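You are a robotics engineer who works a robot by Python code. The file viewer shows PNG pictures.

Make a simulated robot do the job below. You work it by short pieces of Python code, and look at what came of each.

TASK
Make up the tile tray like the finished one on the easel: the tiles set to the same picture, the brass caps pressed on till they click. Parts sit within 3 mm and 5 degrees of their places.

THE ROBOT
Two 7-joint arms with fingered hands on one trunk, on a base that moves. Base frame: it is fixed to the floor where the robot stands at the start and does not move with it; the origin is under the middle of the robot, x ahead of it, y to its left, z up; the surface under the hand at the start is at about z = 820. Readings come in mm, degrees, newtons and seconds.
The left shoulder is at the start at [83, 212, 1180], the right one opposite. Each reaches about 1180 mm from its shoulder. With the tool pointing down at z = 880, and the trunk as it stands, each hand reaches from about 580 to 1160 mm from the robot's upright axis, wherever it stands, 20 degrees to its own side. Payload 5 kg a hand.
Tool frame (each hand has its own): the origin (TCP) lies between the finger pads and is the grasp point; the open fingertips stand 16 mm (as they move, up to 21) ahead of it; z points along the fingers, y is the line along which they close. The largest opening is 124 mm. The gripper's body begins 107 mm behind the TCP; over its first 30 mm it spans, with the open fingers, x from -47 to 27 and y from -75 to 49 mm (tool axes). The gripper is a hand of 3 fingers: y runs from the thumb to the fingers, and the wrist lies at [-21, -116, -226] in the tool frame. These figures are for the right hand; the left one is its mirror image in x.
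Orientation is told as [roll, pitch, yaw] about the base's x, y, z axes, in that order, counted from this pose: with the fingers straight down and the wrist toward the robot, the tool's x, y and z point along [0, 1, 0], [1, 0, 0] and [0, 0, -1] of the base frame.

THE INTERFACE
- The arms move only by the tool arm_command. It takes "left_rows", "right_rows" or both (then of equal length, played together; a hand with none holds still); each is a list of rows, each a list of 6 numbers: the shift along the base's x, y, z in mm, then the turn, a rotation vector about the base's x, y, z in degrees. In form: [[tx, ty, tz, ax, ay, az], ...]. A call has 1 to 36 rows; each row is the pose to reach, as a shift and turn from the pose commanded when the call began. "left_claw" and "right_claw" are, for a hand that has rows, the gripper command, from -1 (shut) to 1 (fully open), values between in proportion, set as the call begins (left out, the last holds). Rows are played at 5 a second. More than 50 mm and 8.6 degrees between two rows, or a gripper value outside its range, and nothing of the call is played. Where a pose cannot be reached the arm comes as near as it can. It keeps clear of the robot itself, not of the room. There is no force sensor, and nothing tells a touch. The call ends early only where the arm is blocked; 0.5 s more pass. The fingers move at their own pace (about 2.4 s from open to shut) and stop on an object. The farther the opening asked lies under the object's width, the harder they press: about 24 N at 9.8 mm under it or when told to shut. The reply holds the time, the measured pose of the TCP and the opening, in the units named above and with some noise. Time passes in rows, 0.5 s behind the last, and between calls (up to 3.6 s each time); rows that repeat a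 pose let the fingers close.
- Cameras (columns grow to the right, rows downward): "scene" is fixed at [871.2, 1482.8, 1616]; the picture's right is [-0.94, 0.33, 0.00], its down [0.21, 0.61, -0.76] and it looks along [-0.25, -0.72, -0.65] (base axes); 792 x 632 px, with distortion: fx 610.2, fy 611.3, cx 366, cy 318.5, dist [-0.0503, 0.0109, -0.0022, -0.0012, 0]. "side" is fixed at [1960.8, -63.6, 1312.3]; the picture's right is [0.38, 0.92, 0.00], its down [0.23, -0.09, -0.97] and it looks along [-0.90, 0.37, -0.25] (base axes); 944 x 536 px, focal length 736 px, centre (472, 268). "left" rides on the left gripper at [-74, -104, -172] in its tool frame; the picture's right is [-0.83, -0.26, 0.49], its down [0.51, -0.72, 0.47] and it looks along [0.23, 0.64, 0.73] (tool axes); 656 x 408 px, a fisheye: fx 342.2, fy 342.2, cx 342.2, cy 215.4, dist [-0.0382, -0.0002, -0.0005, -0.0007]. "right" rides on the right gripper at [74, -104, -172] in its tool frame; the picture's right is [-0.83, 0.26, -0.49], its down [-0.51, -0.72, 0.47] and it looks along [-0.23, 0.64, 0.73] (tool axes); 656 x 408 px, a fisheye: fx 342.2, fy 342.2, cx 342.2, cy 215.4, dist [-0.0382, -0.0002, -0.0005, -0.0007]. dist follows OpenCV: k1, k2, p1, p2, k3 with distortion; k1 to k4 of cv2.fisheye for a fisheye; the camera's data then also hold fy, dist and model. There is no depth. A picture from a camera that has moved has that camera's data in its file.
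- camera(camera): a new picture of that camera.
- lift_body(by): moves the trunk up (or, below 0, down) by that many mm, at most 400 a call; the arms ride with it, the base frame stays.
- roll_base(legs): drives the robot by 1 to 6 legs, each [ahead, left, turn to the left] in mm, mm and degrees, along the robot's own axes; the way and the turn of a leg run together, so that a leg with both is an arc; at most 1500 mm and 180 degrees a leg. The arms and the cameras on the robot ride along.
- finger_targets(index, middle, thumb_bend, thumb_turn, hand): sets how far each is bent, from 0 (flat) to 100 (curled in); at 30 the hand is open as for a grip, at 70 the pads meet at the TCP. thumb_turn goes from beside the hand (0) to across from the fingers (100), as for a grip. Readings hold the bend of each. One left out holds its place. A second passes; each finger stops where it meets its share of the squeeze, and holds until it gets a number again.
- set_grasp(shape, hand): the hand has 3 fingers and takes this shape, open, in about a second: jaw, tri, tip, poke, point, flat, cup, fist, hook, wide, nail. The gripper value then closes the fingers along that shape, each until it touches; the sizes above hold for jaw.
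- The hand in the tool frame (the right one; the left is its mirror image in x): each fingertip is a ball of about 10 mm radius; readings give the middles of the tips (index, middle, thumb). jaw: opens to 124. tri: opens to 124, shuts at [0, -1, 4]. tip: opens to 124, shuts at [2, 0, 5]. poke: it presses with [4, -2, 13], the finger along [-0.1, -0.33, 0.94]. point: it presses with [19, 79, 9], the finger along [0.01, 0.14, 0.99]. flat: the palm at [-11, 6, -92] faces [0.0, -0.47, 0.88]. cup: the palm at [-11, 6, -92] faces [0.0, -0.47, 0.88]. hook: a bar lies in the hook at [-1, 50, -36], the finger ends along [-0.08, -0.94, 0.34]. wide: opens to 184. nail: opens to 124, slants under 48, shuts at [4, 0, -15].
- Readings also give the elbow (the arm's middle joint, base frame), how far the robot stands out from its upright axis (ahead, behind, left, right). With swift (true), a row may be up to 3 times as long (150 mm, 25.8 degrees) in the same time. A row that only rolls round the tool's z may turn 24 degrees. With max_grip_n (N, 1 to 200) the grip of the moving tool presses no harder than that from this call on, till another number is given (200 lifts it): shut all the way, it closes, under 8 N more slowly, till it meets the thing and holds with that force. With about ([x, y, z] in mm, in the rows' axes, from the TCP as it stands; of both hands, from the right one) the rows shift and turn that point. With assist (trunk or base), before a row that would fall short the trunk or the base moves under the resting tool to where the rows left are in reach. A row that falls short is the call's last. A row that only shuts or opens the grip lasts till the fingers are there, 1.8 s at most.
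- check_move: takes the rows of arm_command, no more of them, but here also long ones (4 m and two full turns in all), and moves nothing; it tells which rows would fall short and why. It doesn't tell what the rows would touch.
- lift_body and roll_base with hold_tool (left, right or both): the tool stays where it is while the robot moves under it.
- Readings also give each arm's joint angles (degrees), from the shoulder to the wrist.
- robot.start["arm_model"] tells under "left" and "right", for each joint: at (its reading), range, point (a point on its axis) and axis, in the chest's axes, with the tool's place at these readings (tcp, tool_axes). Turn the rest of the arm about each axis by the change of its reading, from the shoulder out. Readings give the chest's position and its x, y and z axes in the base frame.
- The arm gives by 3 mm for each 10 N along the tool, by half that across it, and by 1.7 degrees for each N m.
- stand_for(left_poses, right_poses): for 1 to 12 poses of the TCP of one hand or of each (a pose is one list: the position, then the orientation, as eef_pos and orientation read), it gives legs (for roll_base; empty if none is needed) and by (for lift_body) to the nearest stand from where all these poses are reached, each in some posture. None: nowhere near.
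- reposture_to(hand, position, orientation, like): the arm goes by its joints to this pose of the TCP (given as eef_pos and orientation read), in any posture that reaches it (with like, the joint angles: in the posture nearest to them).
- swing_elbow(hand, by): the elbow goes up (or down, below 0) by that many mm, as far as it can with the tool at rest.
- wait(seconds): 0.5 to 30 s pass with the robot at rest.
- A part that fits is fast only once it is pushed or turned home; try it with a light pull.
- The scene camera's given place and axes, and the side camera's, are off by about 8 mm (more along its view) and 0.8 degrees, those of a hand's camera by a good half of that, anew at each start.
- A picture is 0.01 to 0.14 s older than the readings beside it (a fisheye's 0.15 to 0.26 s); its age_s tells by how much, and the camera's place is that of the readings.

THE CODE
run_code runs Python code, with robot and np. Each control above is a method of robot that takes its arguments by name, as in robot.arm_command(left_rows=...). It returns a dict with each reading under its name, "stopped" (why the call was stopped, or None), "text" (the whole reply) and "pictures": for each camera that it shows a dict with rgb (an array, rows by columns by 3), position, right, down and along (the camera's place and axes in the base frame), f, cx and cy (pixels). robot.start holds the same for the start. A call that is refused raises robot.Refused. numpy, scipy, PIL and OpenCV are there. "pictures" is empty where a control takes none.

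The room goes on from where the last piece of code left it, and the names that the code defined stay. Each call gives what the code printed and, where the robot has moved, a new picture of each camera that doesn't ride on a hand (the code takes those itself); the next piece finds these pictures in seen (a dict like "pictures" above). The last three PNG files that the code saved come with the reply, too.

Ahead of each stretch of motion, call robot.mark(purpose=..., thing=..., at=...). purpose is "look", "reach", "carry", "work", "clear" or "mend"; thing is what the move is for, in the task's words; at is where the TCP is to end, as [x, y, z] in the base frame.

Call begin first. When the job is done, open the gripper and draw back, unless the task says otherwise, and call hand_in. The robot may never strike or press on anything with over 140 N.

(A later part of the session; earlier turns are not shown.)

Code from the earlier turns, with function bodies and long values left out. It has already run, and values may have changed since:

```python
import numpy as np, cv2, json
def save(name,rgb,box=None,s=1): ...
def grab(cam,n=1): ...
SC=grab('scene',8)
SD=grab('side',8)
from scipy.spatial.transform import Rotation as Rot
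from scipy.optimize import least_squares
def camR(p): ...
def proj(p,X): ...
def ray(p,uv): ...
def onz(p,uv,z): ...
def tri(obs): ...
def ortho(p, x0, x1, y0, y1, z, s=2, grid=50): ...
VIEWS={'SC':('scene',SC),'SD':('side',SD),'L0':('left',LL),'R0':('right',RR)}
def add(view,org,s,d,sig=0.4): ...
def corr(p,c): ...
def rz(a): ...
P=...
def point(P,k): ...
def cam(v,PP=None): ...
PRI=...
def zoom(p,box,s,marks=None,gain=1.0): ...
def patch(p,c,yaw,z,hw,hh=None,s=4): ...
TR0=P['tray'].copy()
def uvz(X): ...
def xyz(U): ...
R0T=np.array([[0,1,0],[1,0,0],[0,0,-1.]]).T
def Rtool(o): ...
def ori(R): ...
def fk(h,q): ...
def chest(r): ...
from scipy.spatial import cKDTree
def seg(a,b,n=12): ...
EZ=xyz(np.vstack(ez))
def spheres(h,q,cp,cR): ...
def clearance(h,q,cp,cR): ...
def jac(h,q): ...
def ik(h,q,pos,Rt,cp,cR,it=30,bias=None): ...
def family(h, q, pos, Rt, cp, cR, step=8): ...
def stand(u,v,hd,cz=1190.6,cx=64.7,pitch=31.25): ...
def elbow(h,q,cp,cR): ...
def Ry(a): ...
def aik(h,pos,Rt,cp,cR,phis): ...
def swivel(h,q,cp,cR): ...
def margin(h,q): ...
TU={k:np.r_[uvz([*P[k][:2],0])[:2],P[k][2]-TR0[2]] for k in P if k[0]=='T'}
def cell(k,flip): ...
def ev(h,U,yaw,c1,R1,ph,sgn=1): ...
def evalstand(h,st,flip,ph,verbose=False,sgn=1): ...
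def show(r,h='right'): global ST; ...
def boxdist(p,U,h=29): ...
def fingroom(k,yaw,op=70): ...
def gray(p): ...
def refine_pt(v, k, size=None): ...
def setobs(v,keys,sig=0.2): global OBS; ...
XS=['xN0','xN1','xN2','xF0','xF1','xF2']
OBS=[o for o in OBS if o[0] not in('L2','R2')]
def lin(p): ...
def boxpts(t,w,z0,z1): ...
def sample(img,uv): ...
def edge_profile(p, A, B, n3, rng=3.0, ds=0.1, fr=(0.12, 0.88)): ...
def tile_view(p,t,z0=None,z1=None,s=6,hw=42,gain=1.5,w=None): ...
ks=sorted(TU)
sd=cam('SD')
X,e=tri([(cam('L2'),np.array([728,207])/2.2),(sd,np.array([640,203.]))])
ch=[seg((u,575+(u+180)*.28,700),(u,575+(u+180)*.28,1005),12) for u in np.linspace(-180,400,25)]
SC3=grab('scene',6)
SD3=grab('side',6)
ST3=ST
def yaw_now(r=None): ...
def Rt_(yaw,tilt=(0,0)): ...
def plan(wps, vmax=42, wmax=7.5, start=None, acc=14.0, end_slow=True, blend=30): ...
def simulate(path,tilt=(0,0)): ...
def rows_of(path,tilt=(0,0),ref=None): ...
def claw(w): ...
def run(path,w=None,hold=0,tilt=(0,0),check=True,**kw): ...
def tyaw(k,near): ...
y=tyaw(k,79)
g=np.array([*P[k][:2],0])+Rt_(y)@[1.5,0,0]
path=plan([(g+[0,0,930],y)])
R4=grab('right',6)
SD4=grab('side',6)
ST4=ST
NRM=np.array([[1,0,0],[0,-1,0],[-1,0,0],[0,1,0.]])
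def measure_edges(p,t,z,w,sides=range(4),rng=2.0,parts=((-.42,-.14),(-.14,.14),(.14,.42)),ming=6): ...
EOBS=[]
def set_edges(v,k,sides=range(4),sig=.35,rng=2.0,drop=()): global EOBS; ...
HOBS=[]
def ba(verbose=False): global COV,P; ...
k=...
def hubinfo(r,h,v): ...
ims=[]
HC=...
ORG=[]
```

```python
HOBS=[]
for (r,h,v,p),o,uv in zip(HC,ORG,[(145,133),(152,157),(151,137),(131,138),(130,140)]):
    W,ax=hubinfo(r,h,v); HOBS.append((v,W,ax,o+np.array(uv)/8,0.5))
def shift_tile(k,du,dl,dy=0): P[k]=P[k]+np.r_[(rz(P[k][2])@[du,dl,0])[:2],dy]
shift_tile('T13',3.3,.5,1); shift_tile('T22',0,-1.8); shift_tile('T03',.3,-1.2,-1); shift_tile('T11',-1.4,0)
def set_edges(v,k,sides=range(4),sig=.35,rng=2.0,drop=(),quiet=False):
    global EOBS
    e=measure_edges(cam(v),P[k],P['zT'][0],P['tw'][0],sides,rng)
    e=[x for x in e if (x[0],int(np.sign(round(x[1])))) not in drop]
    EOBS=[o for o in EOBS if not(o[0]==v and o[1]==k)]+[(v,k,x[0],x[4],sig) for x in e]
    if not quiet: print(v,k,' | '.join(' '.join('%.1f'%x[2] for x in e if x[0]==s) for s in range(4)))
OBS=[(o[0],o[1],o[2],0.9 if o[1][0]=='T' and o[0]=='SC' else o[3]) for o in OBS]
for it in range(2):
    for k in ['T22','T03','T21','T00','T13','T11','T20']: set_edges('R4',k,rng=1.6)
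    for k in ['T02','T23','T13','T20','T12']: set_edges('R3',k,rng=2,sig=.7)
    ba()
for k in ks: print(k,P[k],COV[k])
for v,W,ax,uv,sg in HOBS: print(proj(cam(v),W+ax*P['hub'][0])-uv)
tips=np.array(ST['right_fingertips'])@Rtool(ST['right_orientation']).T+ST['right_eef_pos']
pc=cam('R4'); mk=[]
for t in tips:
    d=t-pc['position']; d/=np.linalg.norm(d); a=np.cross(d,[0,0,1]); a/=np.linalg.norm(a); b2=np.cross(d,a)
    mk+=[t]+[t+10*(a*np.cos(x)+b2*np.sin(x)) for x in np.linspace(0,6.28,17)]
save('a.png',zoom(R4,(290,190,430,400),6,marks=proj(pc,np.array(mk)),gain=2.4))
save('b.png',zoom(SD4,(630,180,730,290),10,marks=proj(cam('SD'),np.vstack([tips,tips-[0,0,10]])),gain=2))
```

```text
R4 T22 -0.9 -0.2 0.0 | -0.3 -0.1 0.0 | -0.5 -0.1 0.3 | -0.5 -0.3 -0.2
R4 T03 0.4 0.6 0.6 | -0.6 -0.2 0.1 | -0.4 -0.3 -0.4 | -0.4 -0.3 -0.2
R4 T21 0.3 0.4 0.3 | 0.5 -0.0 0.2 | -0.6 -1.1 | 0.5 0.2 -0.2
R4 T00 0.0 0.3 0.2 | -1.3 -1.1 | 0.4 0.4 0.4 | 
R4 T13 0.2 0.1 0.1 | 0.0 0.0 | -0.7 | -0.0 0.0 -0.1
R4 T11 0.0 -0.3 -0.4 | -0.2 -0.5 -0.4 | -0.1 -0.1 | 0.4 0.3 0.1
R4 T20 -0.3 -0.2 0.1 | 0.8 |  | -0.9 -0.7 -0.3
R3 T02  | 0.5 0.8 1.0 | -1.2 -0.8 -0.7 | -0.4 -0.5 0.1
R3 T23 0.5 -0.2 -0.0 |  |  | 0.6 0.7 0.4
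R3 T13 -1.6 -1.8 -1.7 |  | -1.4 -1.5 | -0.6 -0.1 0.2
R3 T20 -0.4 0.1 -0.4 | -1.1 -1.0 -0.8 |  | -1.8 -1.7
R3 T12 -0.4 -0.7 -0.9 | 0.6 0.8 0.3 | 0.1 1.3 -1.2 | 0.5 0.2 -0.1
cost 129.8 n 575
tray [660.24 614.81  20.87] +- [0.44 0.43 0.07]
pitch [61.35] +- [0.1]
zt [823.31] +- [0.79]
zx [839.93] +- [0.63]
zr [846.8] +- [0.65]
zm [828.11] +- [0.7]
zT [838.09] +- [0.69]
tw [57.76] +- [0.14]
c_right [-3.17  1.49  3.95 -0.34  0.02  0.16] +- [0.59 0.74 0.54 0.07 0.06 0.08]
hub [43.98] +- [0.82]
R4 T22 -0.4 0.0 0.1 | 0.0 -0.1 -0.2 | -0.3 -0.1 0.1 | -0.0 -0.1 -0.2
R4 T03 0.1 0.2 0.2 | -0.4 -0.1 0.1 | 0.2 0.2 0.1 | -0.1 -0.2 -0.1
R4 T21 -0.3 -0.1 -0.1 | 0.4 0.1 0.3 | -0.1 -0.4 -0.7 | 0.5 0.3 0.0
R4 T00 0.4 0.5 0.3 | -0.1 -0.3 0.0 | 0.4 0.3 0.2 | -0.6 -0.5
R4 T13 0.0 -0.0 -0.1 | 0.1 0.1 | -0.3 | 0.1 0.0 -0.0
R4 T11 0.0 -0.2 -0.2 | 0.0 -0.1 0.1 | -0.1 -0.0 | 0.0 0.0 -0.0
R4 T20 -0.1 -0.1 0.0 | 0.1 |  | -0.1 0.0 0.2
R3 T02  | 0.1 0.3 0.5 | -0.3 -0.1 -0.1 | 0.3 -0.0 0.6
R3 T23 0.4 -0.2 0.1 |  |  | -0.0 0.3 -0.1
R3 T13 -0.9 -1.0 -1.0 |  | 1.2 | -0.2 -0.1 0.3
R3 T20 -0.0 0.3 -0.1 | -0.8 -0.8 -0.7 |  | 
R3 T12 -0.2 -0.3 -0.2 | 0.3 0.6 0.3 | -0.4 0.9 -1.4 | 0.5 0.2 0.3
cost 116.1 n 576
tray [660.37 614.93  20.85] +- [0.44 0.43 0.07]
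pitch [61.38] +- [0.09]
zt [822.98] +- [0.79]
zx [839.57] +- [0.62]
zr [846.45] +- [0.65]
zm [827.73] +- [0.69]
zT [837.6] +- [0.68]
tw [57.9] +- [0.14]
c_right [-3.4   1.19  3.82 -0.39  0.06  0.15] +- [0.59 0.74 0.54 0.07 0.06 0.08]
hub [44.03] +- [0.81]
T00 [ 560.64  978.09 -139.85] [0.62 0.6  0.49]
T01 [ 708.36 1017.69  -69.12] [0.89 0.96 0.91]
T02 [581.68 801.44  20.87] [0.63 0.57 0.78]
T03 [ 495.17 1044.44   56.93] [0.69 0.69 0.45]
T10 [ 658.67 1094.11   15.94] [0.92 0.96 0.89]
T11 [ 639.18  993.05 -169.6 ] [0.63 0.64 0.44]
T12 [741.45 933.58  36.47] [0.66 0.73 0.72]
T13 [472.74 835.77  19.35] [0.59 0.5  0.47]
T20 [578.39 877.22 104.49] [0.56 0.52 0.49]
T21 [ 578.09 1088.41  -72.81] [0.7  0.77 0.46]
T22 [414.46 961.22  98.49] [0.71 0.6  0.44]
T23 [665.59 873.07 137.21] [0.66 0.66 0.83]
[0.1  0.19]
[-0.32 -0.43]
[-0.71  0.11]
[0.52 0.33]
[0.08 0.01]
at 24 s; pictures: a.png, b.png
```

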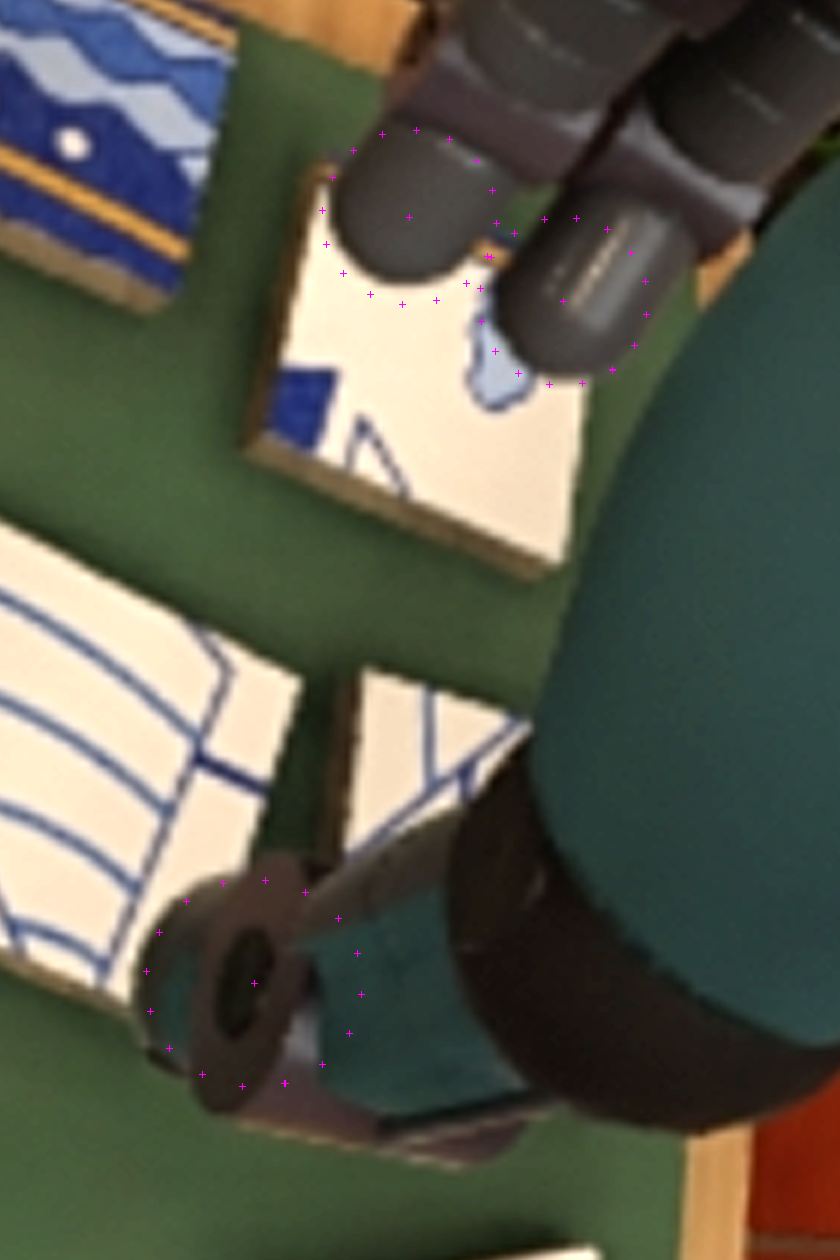

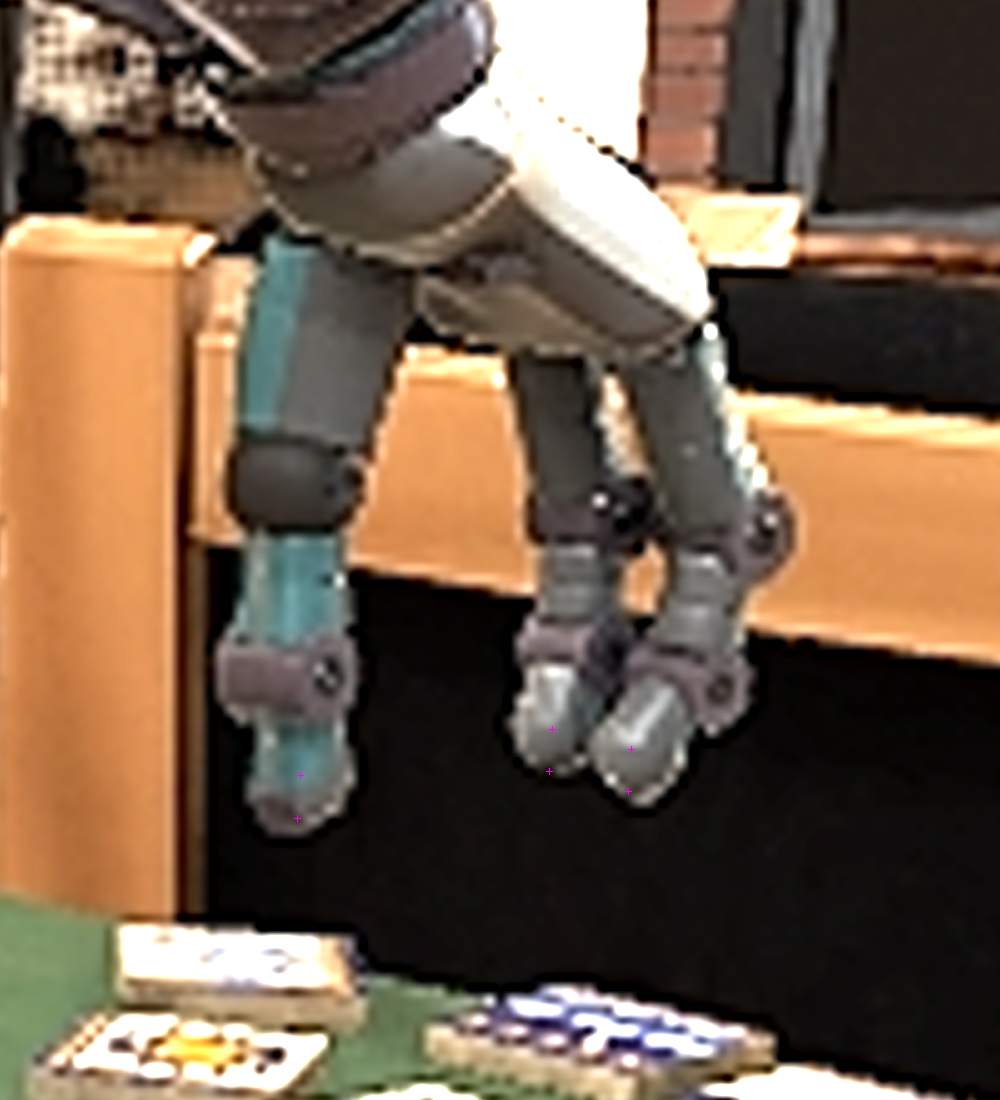

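```python
k='T11'; y=tyaw(k,79); g=np.array([*P[k][:2],0])+Rt_(y)@[1.5,0,0]
path=plan([(g+[0,0,842.7],y)],vmax=22,acc=9); simulate(path)
r=run(path,hold=1)
Ra=grab('right',4); STa=ST
r=robot.arm_command(right_rows=[[0,0,0,0,0,0]],right_claw=claw(44),max_grip_n=10); show(r); print(r['right_fingertips'],r['right_bend'])
Rb=grab('right',4); STb=ST; SDb=grab('side',4)
save('a.png',np.hstack([zoom(Ra,(230,190,430,400),4,gain=2),zoom(Rb,(230,190,430,400),4,gain=2)]))
save('b.png',zoom(SDb,(630,240,730,320),10,gain=1.5))
```

```text
sim rows 7 min-norm: clr 144 mar 56 sw -28..-28 end -28 err 0.0001 | fixed swivel: clr 144 mar 56
t 25.5 stopped None | right [636.2, 992.7, 843.6] [-0.4, -0.1, 100.4] w 71.4 uv [110.33 361.6 ] q [ 53.2  40.3 -45.3  68.1  71.3 -52.7 -27.8] sw -28 clr 143
   err [-1.5  -0.08  0.9 ] yaw err 0.00 tips [[7.7, 44.4, 4.9], [-14.4, 45.8, 5.2], [0.2, -46.8, 3.2]] chest z 1372.9
t 26.3 stopped None | right [636.2, 992.8, 844.2] [-0.4, 0.0, 100.4] w 54.9 uv [110.37 361.69] q [ 53.3  40.3 -45.3  68.2  71.3 -52.9 -27.7] sw -28 clr 143
[[8.5, 35.8, 4.3], [-14.6, 35.3, 4.6], [-0.6, -39.6, 4.5]] [53.0, 53.0, 52.0, 100.0]
at 26 s; pictures: scene, side, a.png, b.png
```

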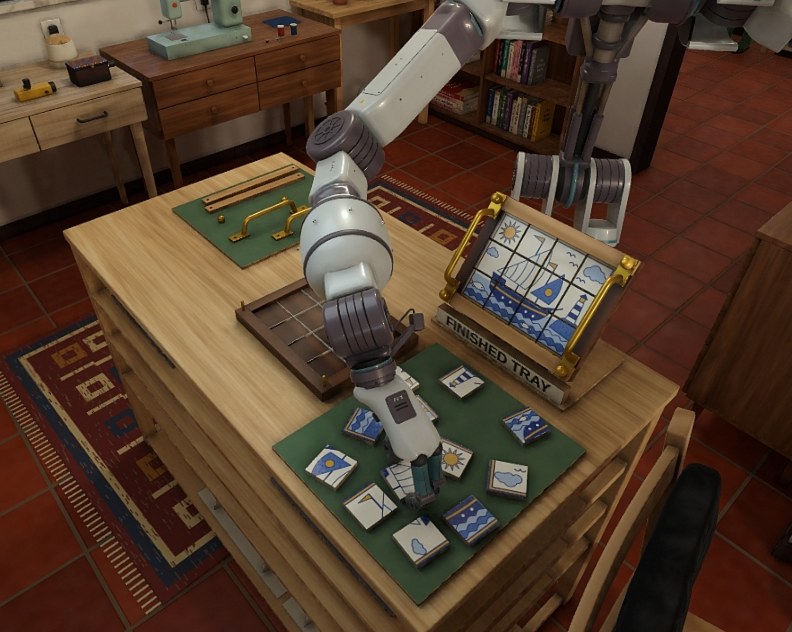

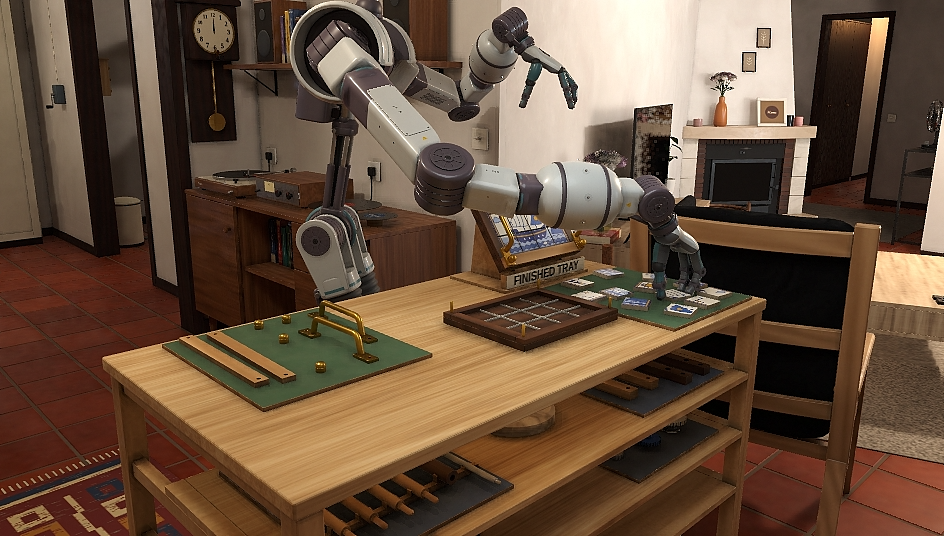

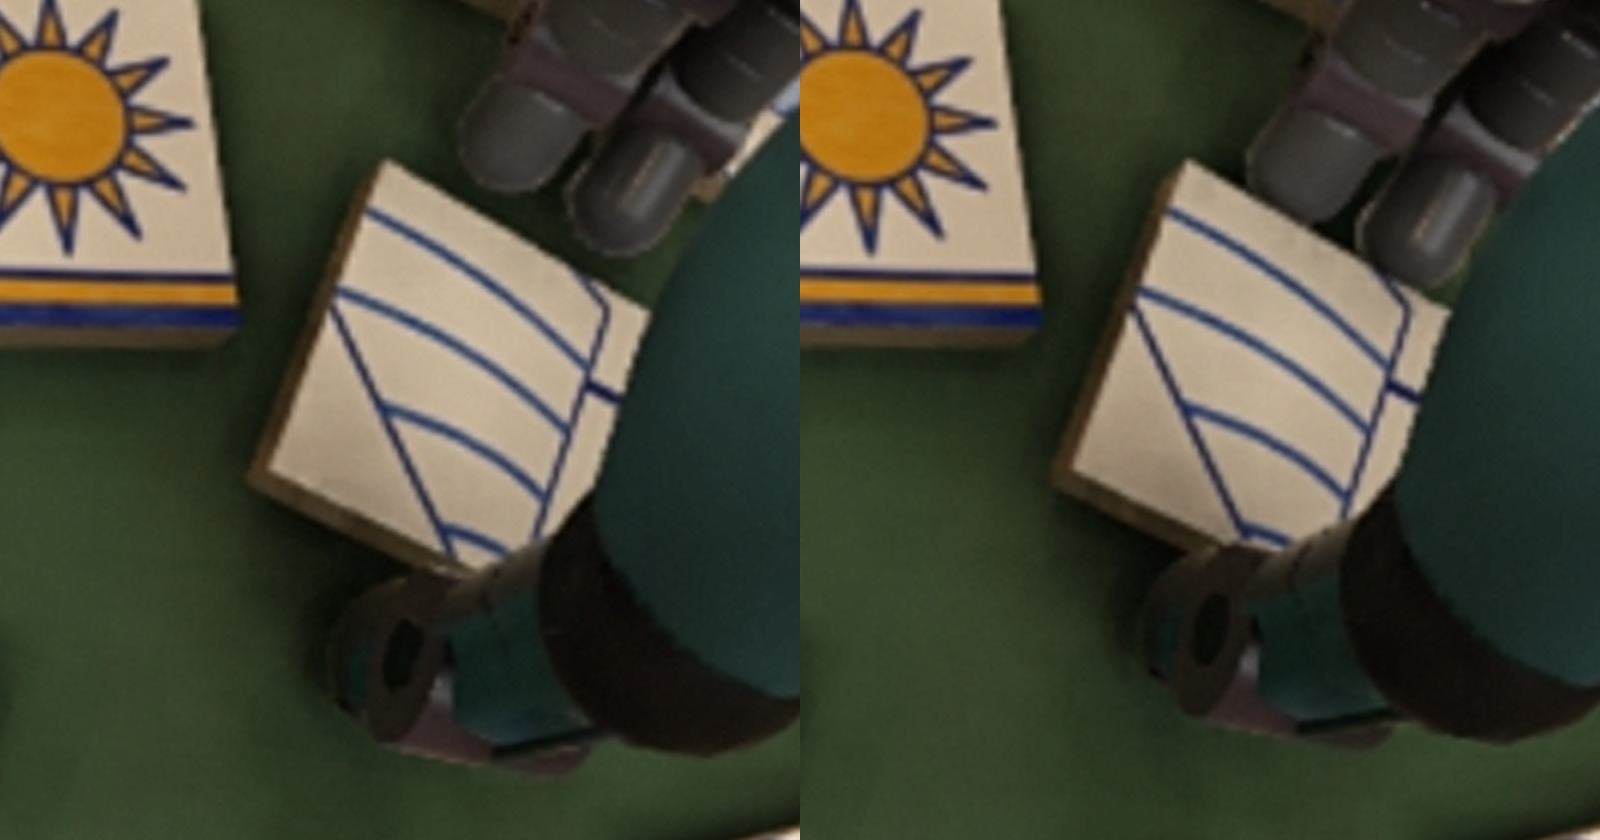

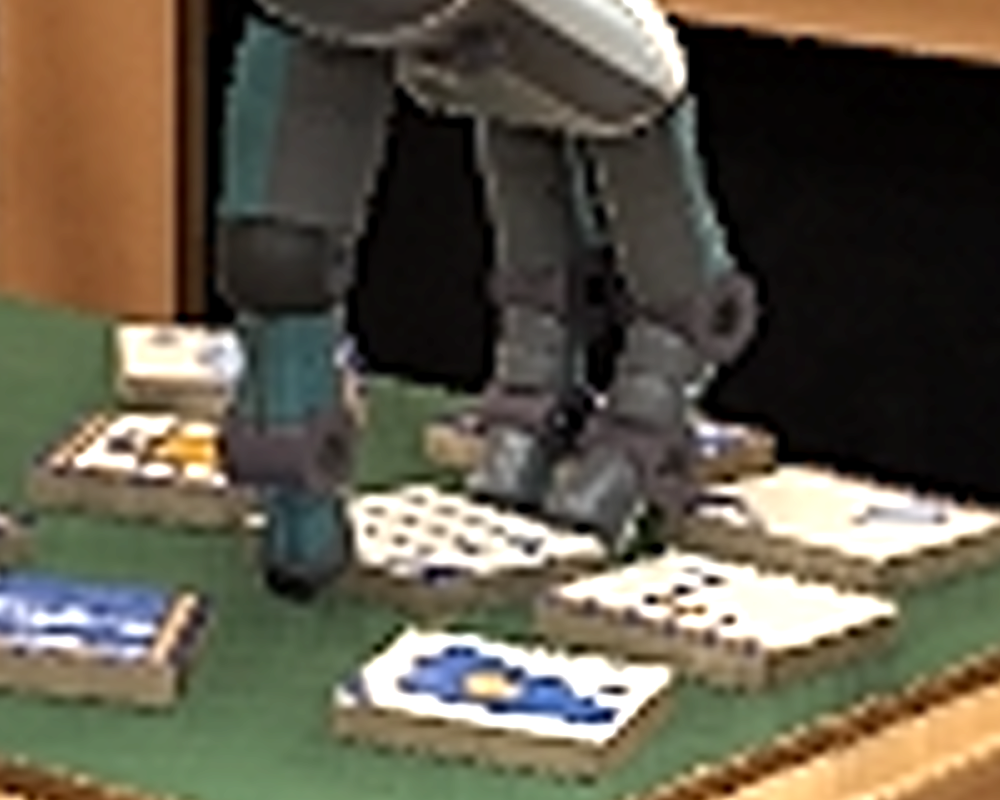

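```python
CMD=path[-1].copy(); CTILT=(0,0)
def run(path,w=None,hold=0,tilt=(0,0),check=True,contact=False,**kw):
    global CMD,CTILT
    path=np.vstack([path]+[path[-1:]]*hold); assert len(path)<=36,len(path)
    rows=rows_of(path,tilt,ref=(CMD[:3],Rt_(CMD[3],CTILT)) if contact else None)
    if check:
        t=robot.check_move(right_rows=rows)['text']
        if 'every row is in reach' not in t: print(t); raise RuntimeError('reach')
    if w is not None: kw['right_claw']=claw(w)
    r=robot.arm_command(right_rows=rows,**kw); show(r); CMD=path[-1].copy(); CTILT=tilt
    print('   err',np.array(r['right_eef_pos'])-path[-1,:3],'yaw err %.2f'%(yaw_now()-path[-1,3]),'tips',r['right_fingertips'],'chest z',r['chest position'][2])
    if r['stopped']: raise RuntimeError(r['text'])
    return r
def hcam(p): return corr(p,P['c_right'])
TW=58.0
def fit_tile(p,t,z,sides=range(4),skip=(),rng=2.5,verbose=True,freez=False):
    # pose (x,y,yaw) of a level tile top at height z from its edges; skip: (side,part) to leave out
    t=np.array(t,float); parts=((-.46,-.33),(-.33,-.12),(-.12,.12),(.12,.33),(.33,.46))
    for it,rg in enumerate((rng,1.3)):
        E=[]
        for j,pt in enumerate(parts):
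            E+=[(x[0],j,x[4]) for x in measure_edges(p,t,z,TW,sides,rg,parts=(pt,)) if (x[0],j) not in skip]
        uv=np.array([e[2] for e in E]); sd_=np.array([e[0] for e in E]); t0=t.copy(); z0=z
        def f(x):
            X=onz(p,uv,x[3]); a=np.radians(x[2]-90*sd_)
            return np.r_[((X[:,0]-x[0])*np.cos(a)+(X[:,1]-x[1])*np.sin(a)-TW/2)/.15,(x[:3]-t0)/5,(x[3]-z0)/(3 if freez else .001)]
        s=least_squares(f,np.r_[t,z],loss='cauchy',f_scale=1.5); t=s.x[:3]; z=s.x[3]
    if verbose:
        rr=s.fun[:len(E)]*.15
        print('   edges',' | '.join(' '.join('%d:%.1f'%(e[1],x) for e,x in zip(E,rr) if e[0]==k) for k in range(4)),'z %.1f'%z)
    return t,z
# in the hand, a tile's frame has side 0 toward the fingers, 1 toward tool -x, 2 toward the thumb, 3 toward tool +x
HSKIP=[(1,0),(1,1),(1,2),(1,3),(1,4),(2,1),(2,2),(2,3),(2,4)]
def in_hand(p,r,l0,verbose=True,freez=False,skip=HSKIP):
    R=Rtool(r['right_orientation']); c=np.array(r['right_eef_pos']); X=c+R@l0[:3]
    t,z=fit_tile(p,[X[0],X[1],r['right_orientation'][2]+l0[3]],X[2],skip=skip,verbose=verbose,freez=freez)
    return np.r_[(np.array([t[0],t[1],z])-c)@R,t[2]-r['right_orientation'][2]],t,z
l0=np.array([-2.9,-.5,844.2-837.6,0])
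for p_,r_ in ((Ra,STa),(Rb,STb)):
    l0[2]=r_['right_eef_pos'][2]-837.6
    l,t,z=in_hand(hcam(p_),r_,l0); print(l,t,z)
    print(in_hand(hcam(p_),r_,l0,freez=True))
save('a.png',tile_view(hcam(Rb),t,s=9,w=TW,gain=2))
```

```text
edges 0:0.0 1:-0.0 2:-0.0 3:0.1 4:0.1 |  | 0:0.1 | 0:-0.0 1:0.0 2:-0.0 3:0.0 4:-0.0 z 837.6
[-2.88  0.82  6.    0.25] [638.93 994.04 100.65] 837.619530281396
   edges 0:0.0 1:-0.0 2:-0.1 3:0.1 4:0.0 |  | 0:-0.0 | 0:0.0 1:0.0 2:-0.0 3:-0.0 4:-0.0 z 837.9
(array([-2.8 ,  0.61,  5.71,  0.22]), array([638.88, 993.82, 100.62]), np.float64(837.9104406324567))
   edges 0:0.1 1:-0.1 2:-0.0 3:-0.1 4:0.1 |  | 0:-0.0 | 0:0.1 1:0.0 2:-0.1 3:-0.0 4:0.0 z 837.6
[-4.45  0.45  6.61  0.21] [640.54 994.05 100.61] 837.6204059434929
   edges 0:0.1 1:-0.1 2:-0.0 3:-0.1 4:0.1 |  | 0:-0.0 | 0:0.1 1:0.0 2:-0.1 3:-0.0 4:0.0 z 837.5
(array([-4.47,  0.51,  6.7 ,  0.22]), array([640.55, 994.12, 100.62]), np.float64(837.5304524561329))
at 26 s; pictures: a.png
```

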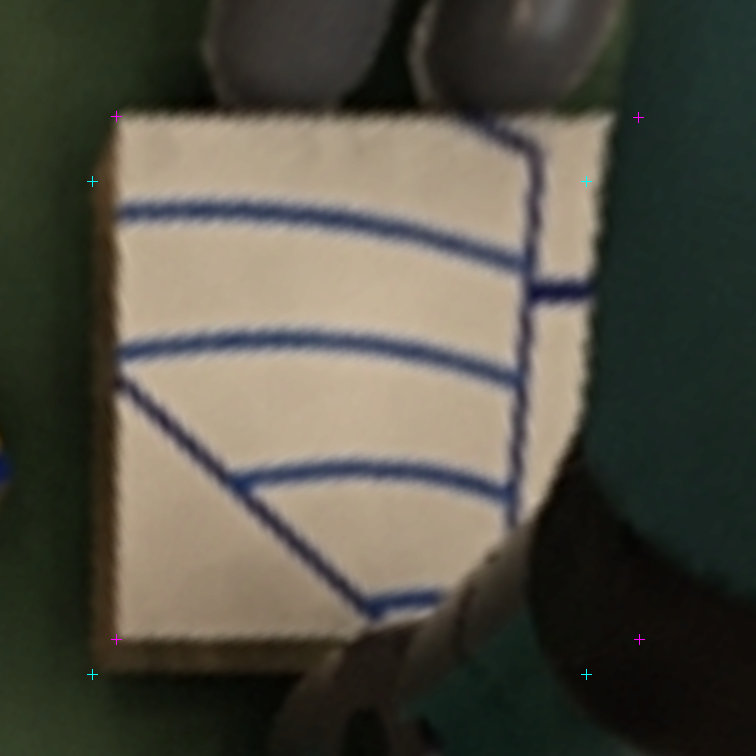

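```python
def cellpos(k,T=None):
    T=P['tray'] if T is None else T; r_,c_=int(k[1]),int(k[2]); pt=P['pitch'][0]
    return np.array([T[0],T[1],0])+rz(T[2])@[(r_-1)*pt,(c_-1.5)*pt,0]
def tcp_for(k,y0,l,T=None):
    T=P['tray'] if T is None else T
    y=T[2]-TR0[2]+y0-l[3]; c=cellpos(k,T)-Rt_(y)@[l[0],l[1],0]
    return c,y
HSKIP=[(1,0),(1,1),(1,2),(1,3),(1,4),(2,2),(2,3),(2,4)]
LH=l.copy()
c,y=tcp_for('T11',90,LH); p0=CMD[:3].copy()
path=plan([(np.r_[p0[:2],905],CMD[3]),(c+[0,0,905],y),(c+[0,0,866],y)],start=CMD,acc=10); simulate(path)
robot.mark(purpose='carry',thing='white-sail tile',at=[float(c[0]),float(c[1]),853.])
r=run(path,hold=2,contact=True)
R5=grab('right',6); ST5=ST; VIEWS['R5']=('right',R5); P['v_R5']=np.zeros(6)
print(in_hand(hcam(R5),ST,LH)); print(in_hand(hcam(R5),ST,LH,freez=True))
save('a.png',zoom(R5,(60,110,440,408),4,gain=2,marks=proj(hcam(R5),np.array([point(P,k) for k in XS+['inNL','inNR','inFL']]))))
```

```text
sim rows 17 min-norm: clr 147 mar 37 sw -28..28 end 27 err 0.0002 | fixed swivel: clr 147 mar 40
t 30.4 stopped None | right [666.9, 584.8, 866.4] [-0.4, -0.2, 110.4] w 42.3 uv [ -6.29 -30.48] q [ 12.6  90.7 -40.2 101.9 125.4 -28.4 -67.2] sw 27 clr 191
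   err [-0.39  0.54  0.4 ] yaw err -0.24 tips [[7.8, 30.9, 4.8], [-16.4, 29.9, 4.4], [0.0, -31.5, 4.7]] chest z 1373.2
   edges  |  |  | 1:0.1 2:-0.1 3:-0.0 4:0.0 z 859.8
(array([-2.78,  0.46,  6.6 ,  0.29]), array([669.38, 586.24, 110.69]), np.float64(859.8220132785239))
   edges  |  |  | 1:0.1 2:-0.1 3:-0.0 4:0.1 z 859.7
(array([-2.81,  0.46,  6.7 ,  0.3 ]), array([669.4 , 586.25, 110.7 ]), np.float64(859.719655310095))
at 30 s; pictures: scene, side, a.png
```

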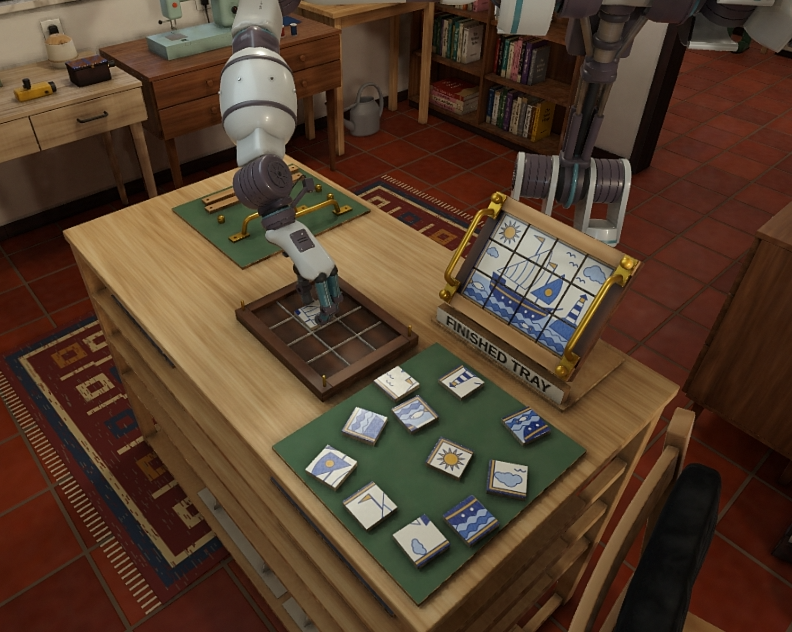

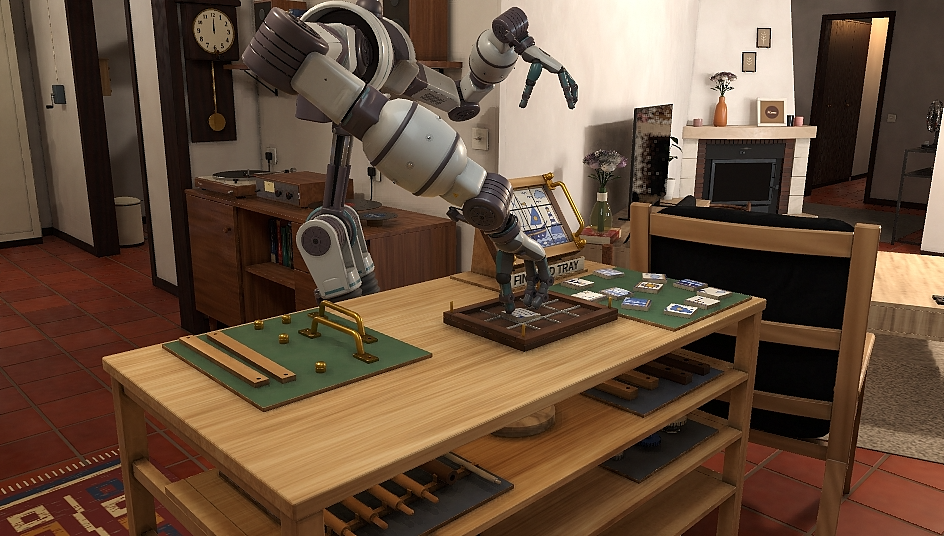

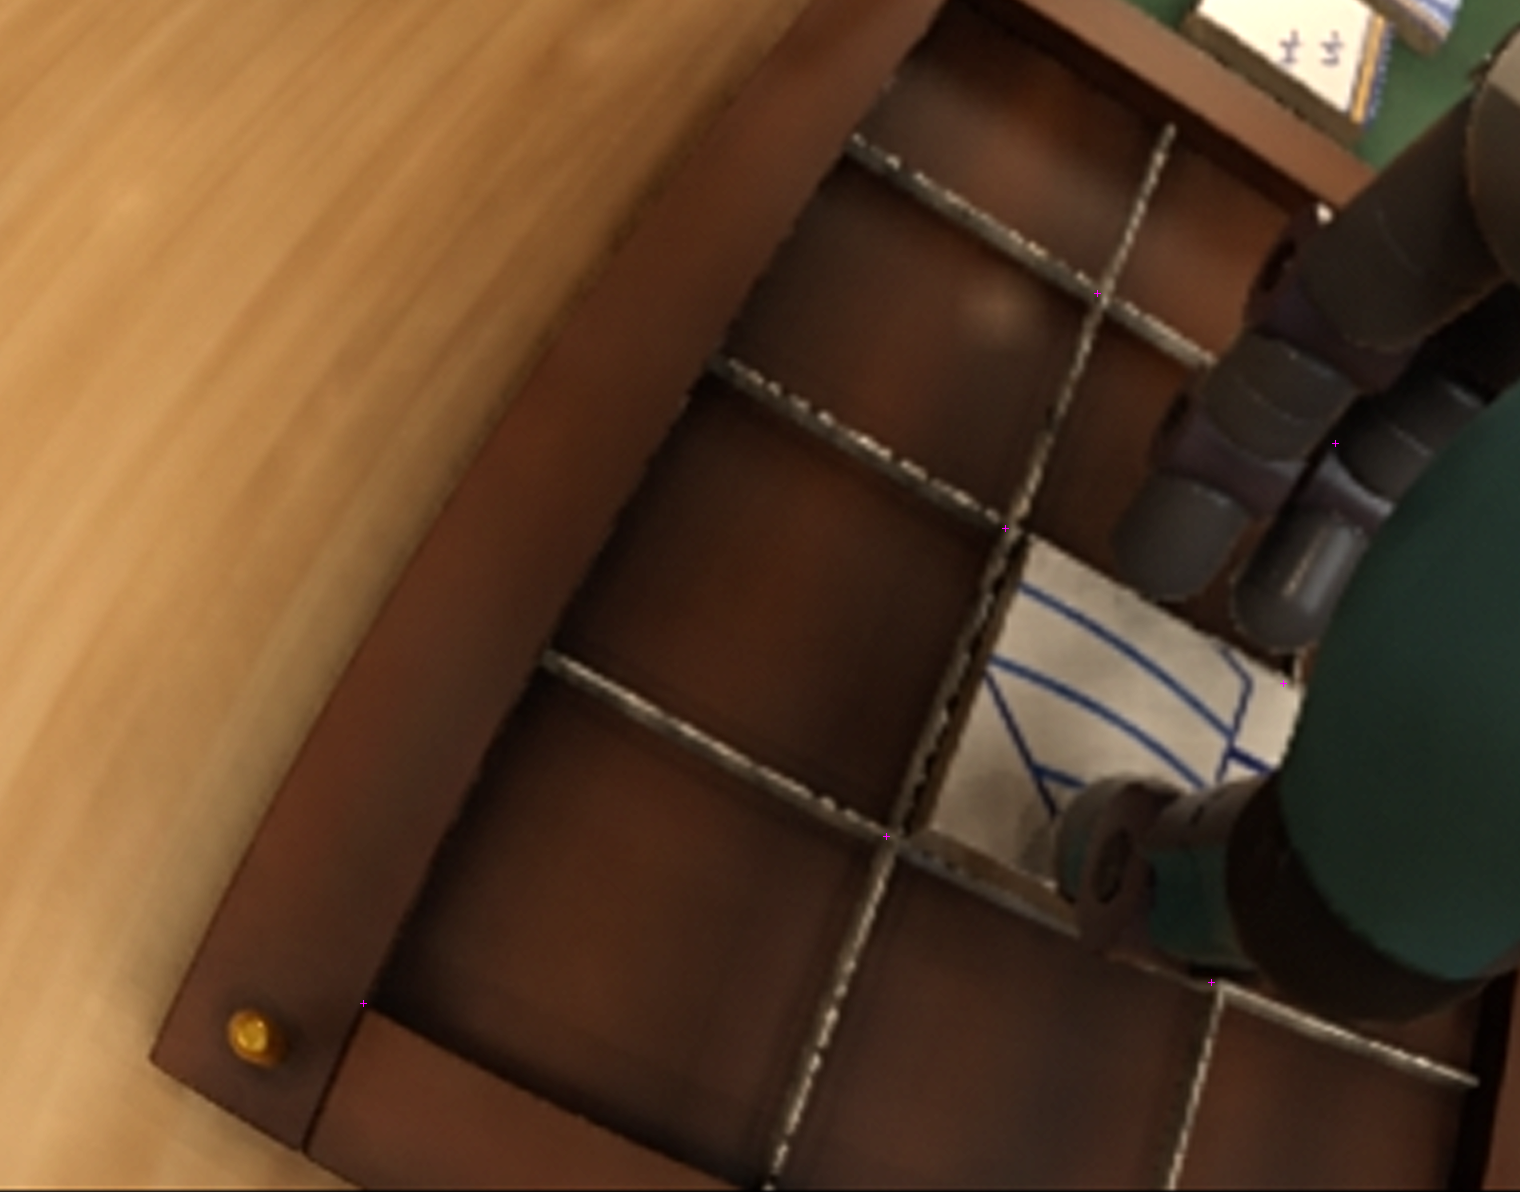

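```python
add('R5',(60,110),4,dict(ptNR=(250,1033),inNR=(366,1005),otNR=(150,1056),xN0=(893,840),xN1=(1013,530),xN2=(1104,296),xF0=(1219,987),inNL=(958,-14)),0.35)
OBS=[o for o in OBS if not(o[0]=='R5' and o[1]=='inNL')]
ba(); print(P['v_R5'],P['v_R4'],P['v_R3'],P['pin'],P['inn'],P['out'])
SC5=grab('scene',6); SD5=grab('side',6)
p=cam('R5'); c=cellpos('T11')
t,z=fit_tile(p,[c[0],c[1],P['tray'][2]+90],846.3,skip=HSKIP,freez=True); print(t,z,(np.r_[t[:2],0]-c)@rz(P['tray'][2]),t[2]-P['tray'][2])
save('a.png',np.hstack([tile_view(p,t,z0=z-10,z1=z,s=8,w=TW,gain=2.5),tile_view(cam('SC')|{'rgb':SC5['rgb']},t,z0=z-10,z1=z,s=8,w=TW,gain=1.5)]))
save('b.png',zoom(SD5,(490,290,560,335),16,gain=1.6,marks=proj(cam('SD'),boxpts(t,TW,z-10,z))))
print(STb['text'])
```

```text
cost 121.9 n 596
tray [660.51 615.02  20.84] +- [0.43 0.42 0.06]
pitch [61.35] +- [0.08]
zt [823.25] +- [0.77]
zx [839.9] +- [0.6]
zr [846.71] +- [0.64]
zm [828.] +- [0.68]
zT [837.78] +- [0.68]
tw [57.82] +- [0.13]
c_right [-3.62  1.27  4.11 -0.34  0.05  0.15] +- [0.55 0.62 0.5  0.07 0.06 0.07]
hub [43.9] +- [0.81]
[-0.38 -0.14  0.18  0.05 -0.08 -0.01] [ 0.12 -0.06 -0.12  0.03 -0.    0.04] [ 0.25  0.26  0.14 -0.12  0.03 -0.1 ] [100.17 133.62] [ 90.34 121.72] [113.63 144.3 ]
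   edges 0:-0.0 1:0.1 2:-0.4 3:-0.0 4:0.0 |  | 0:-0.3 1:0.2 | 0:0.1 1:-0.1 2:-0.0 3:-0.0 4:0.0 z 841.3
[672.93 589.06 110.69] 841.2656375103304 [2.36 1.99 0.  ] 89.84166760088198
t: 26.3
left_eef_pos: [-23.3, 999.9, 1244.7]
left_orientation: [-0.1, -0.1, 63.2]
left_gripper_width: 123.5
left_shape: jaw
left_bend: [30.0, 30.0, 30.0, 97.0]
left_fingertips: [[-9.2, 71.5, 4.2], [16.0, 70.5, 4.3], [0.1, -72.7, 1.8]]
left_joint angles: [61.1, 61.0, -29.3, 136.7, 62.1, -102.1, 54.9]
left_elbow: [-474.3, 903.6, 1241.0]
right_eef_pos: [636.2, 992.8, 844.2]
right_orientation: [-0.4, 0.0, 100.4]
right_gripper_width: 54.9
right_shape: jaw
right_bend: [53.0, 53.0, 52.0, 100.0]
right_fingertips: [[8.5, 35.8, 4.3], [-14.6, 35.3, 4.6], [-0.6, -39.6, 4.5]]
right_joint angles: [53.3, 40.3, -45.3, 68.2, 71.3, -52.9, -27.7]
right_elbow: [560.9, 458.1, 1113.3]
right joints allow a turn about the tool's z of: [170.0, -60.0]
trunk travel left (down, up): [-554.0, 10.0]
robot x, y, heading: [-19.5, 420.3, 63.3]
stands out: [889.0, 260.0, 715.0, 595.0]
chest position: [-25.1, 413.3, 1372.8]
chest axes: [[0.4454, 0.8811, -0.1588], [-0.8925, 0.4511, -0.0001], [0.0715, 0.1418, 0.9873]]
at 30 s; pictures: a.png, b.png
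```

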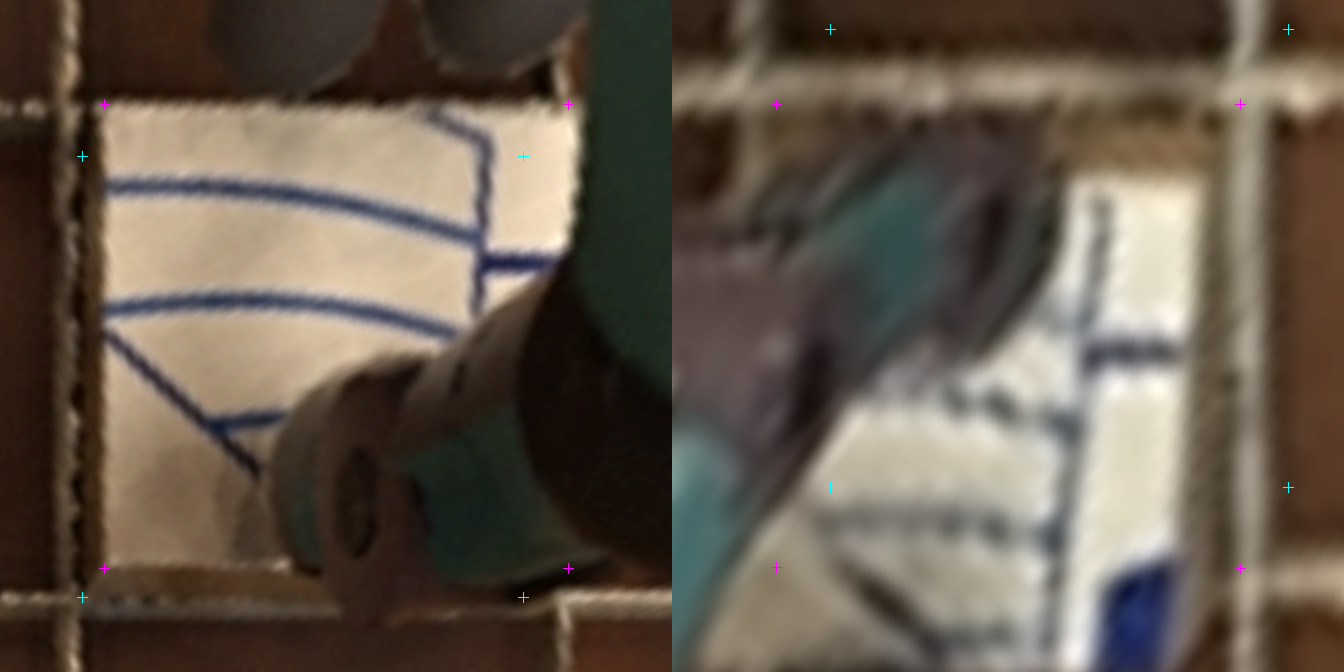

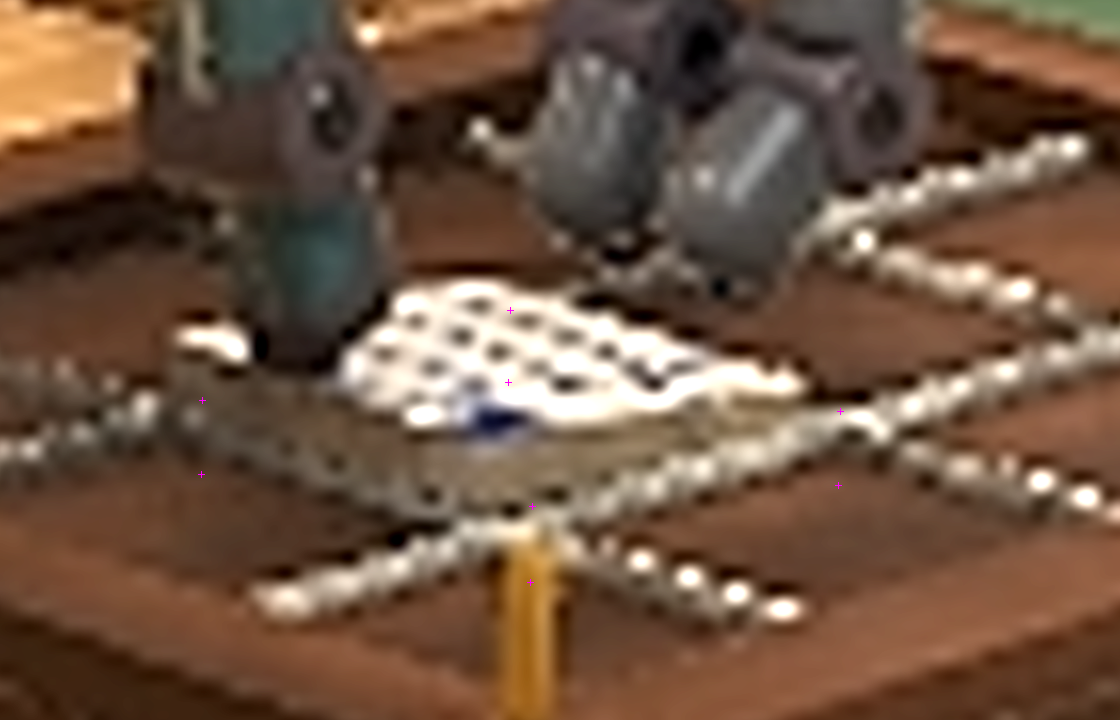

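```python
r=robot.wait(seconds=0.5); show(r); print(r['right_fingertips'])
R5b=grab('right',6); SC5=grab('scene',8); SD5=grab('side',8)
print(np.abs(R5b['rgb'].astype(int)-R5['rgb']).mean())
save('a.png',zoom(R5b,(260,220,400,370),8,gain=2.2))
save('b.png',zoom(SC5,(280,285,345,345),16,gain=1.3))
save('c.png',zoom(SD5,(490,290,560,335),16,gain=1.2))
```

```text
t 30.9 stopped None | right [666.8, 584.8, 866.5] [-0.4, -0.2, 110.4] w 42.3 uv [ -6.38 -30.44] q [ 12.6  90.7 -40.2 101.9 125.3 -28.4 -67.2] sw 27 clr 191
[[7.9, 31.9, 5.2], [-15.9, 31.7, 4.6], [-0.6, -33.6, 4.6]]
1.2637543838673682
at 31 s; pictures: scene, side, a.png, b.png, c.png
```

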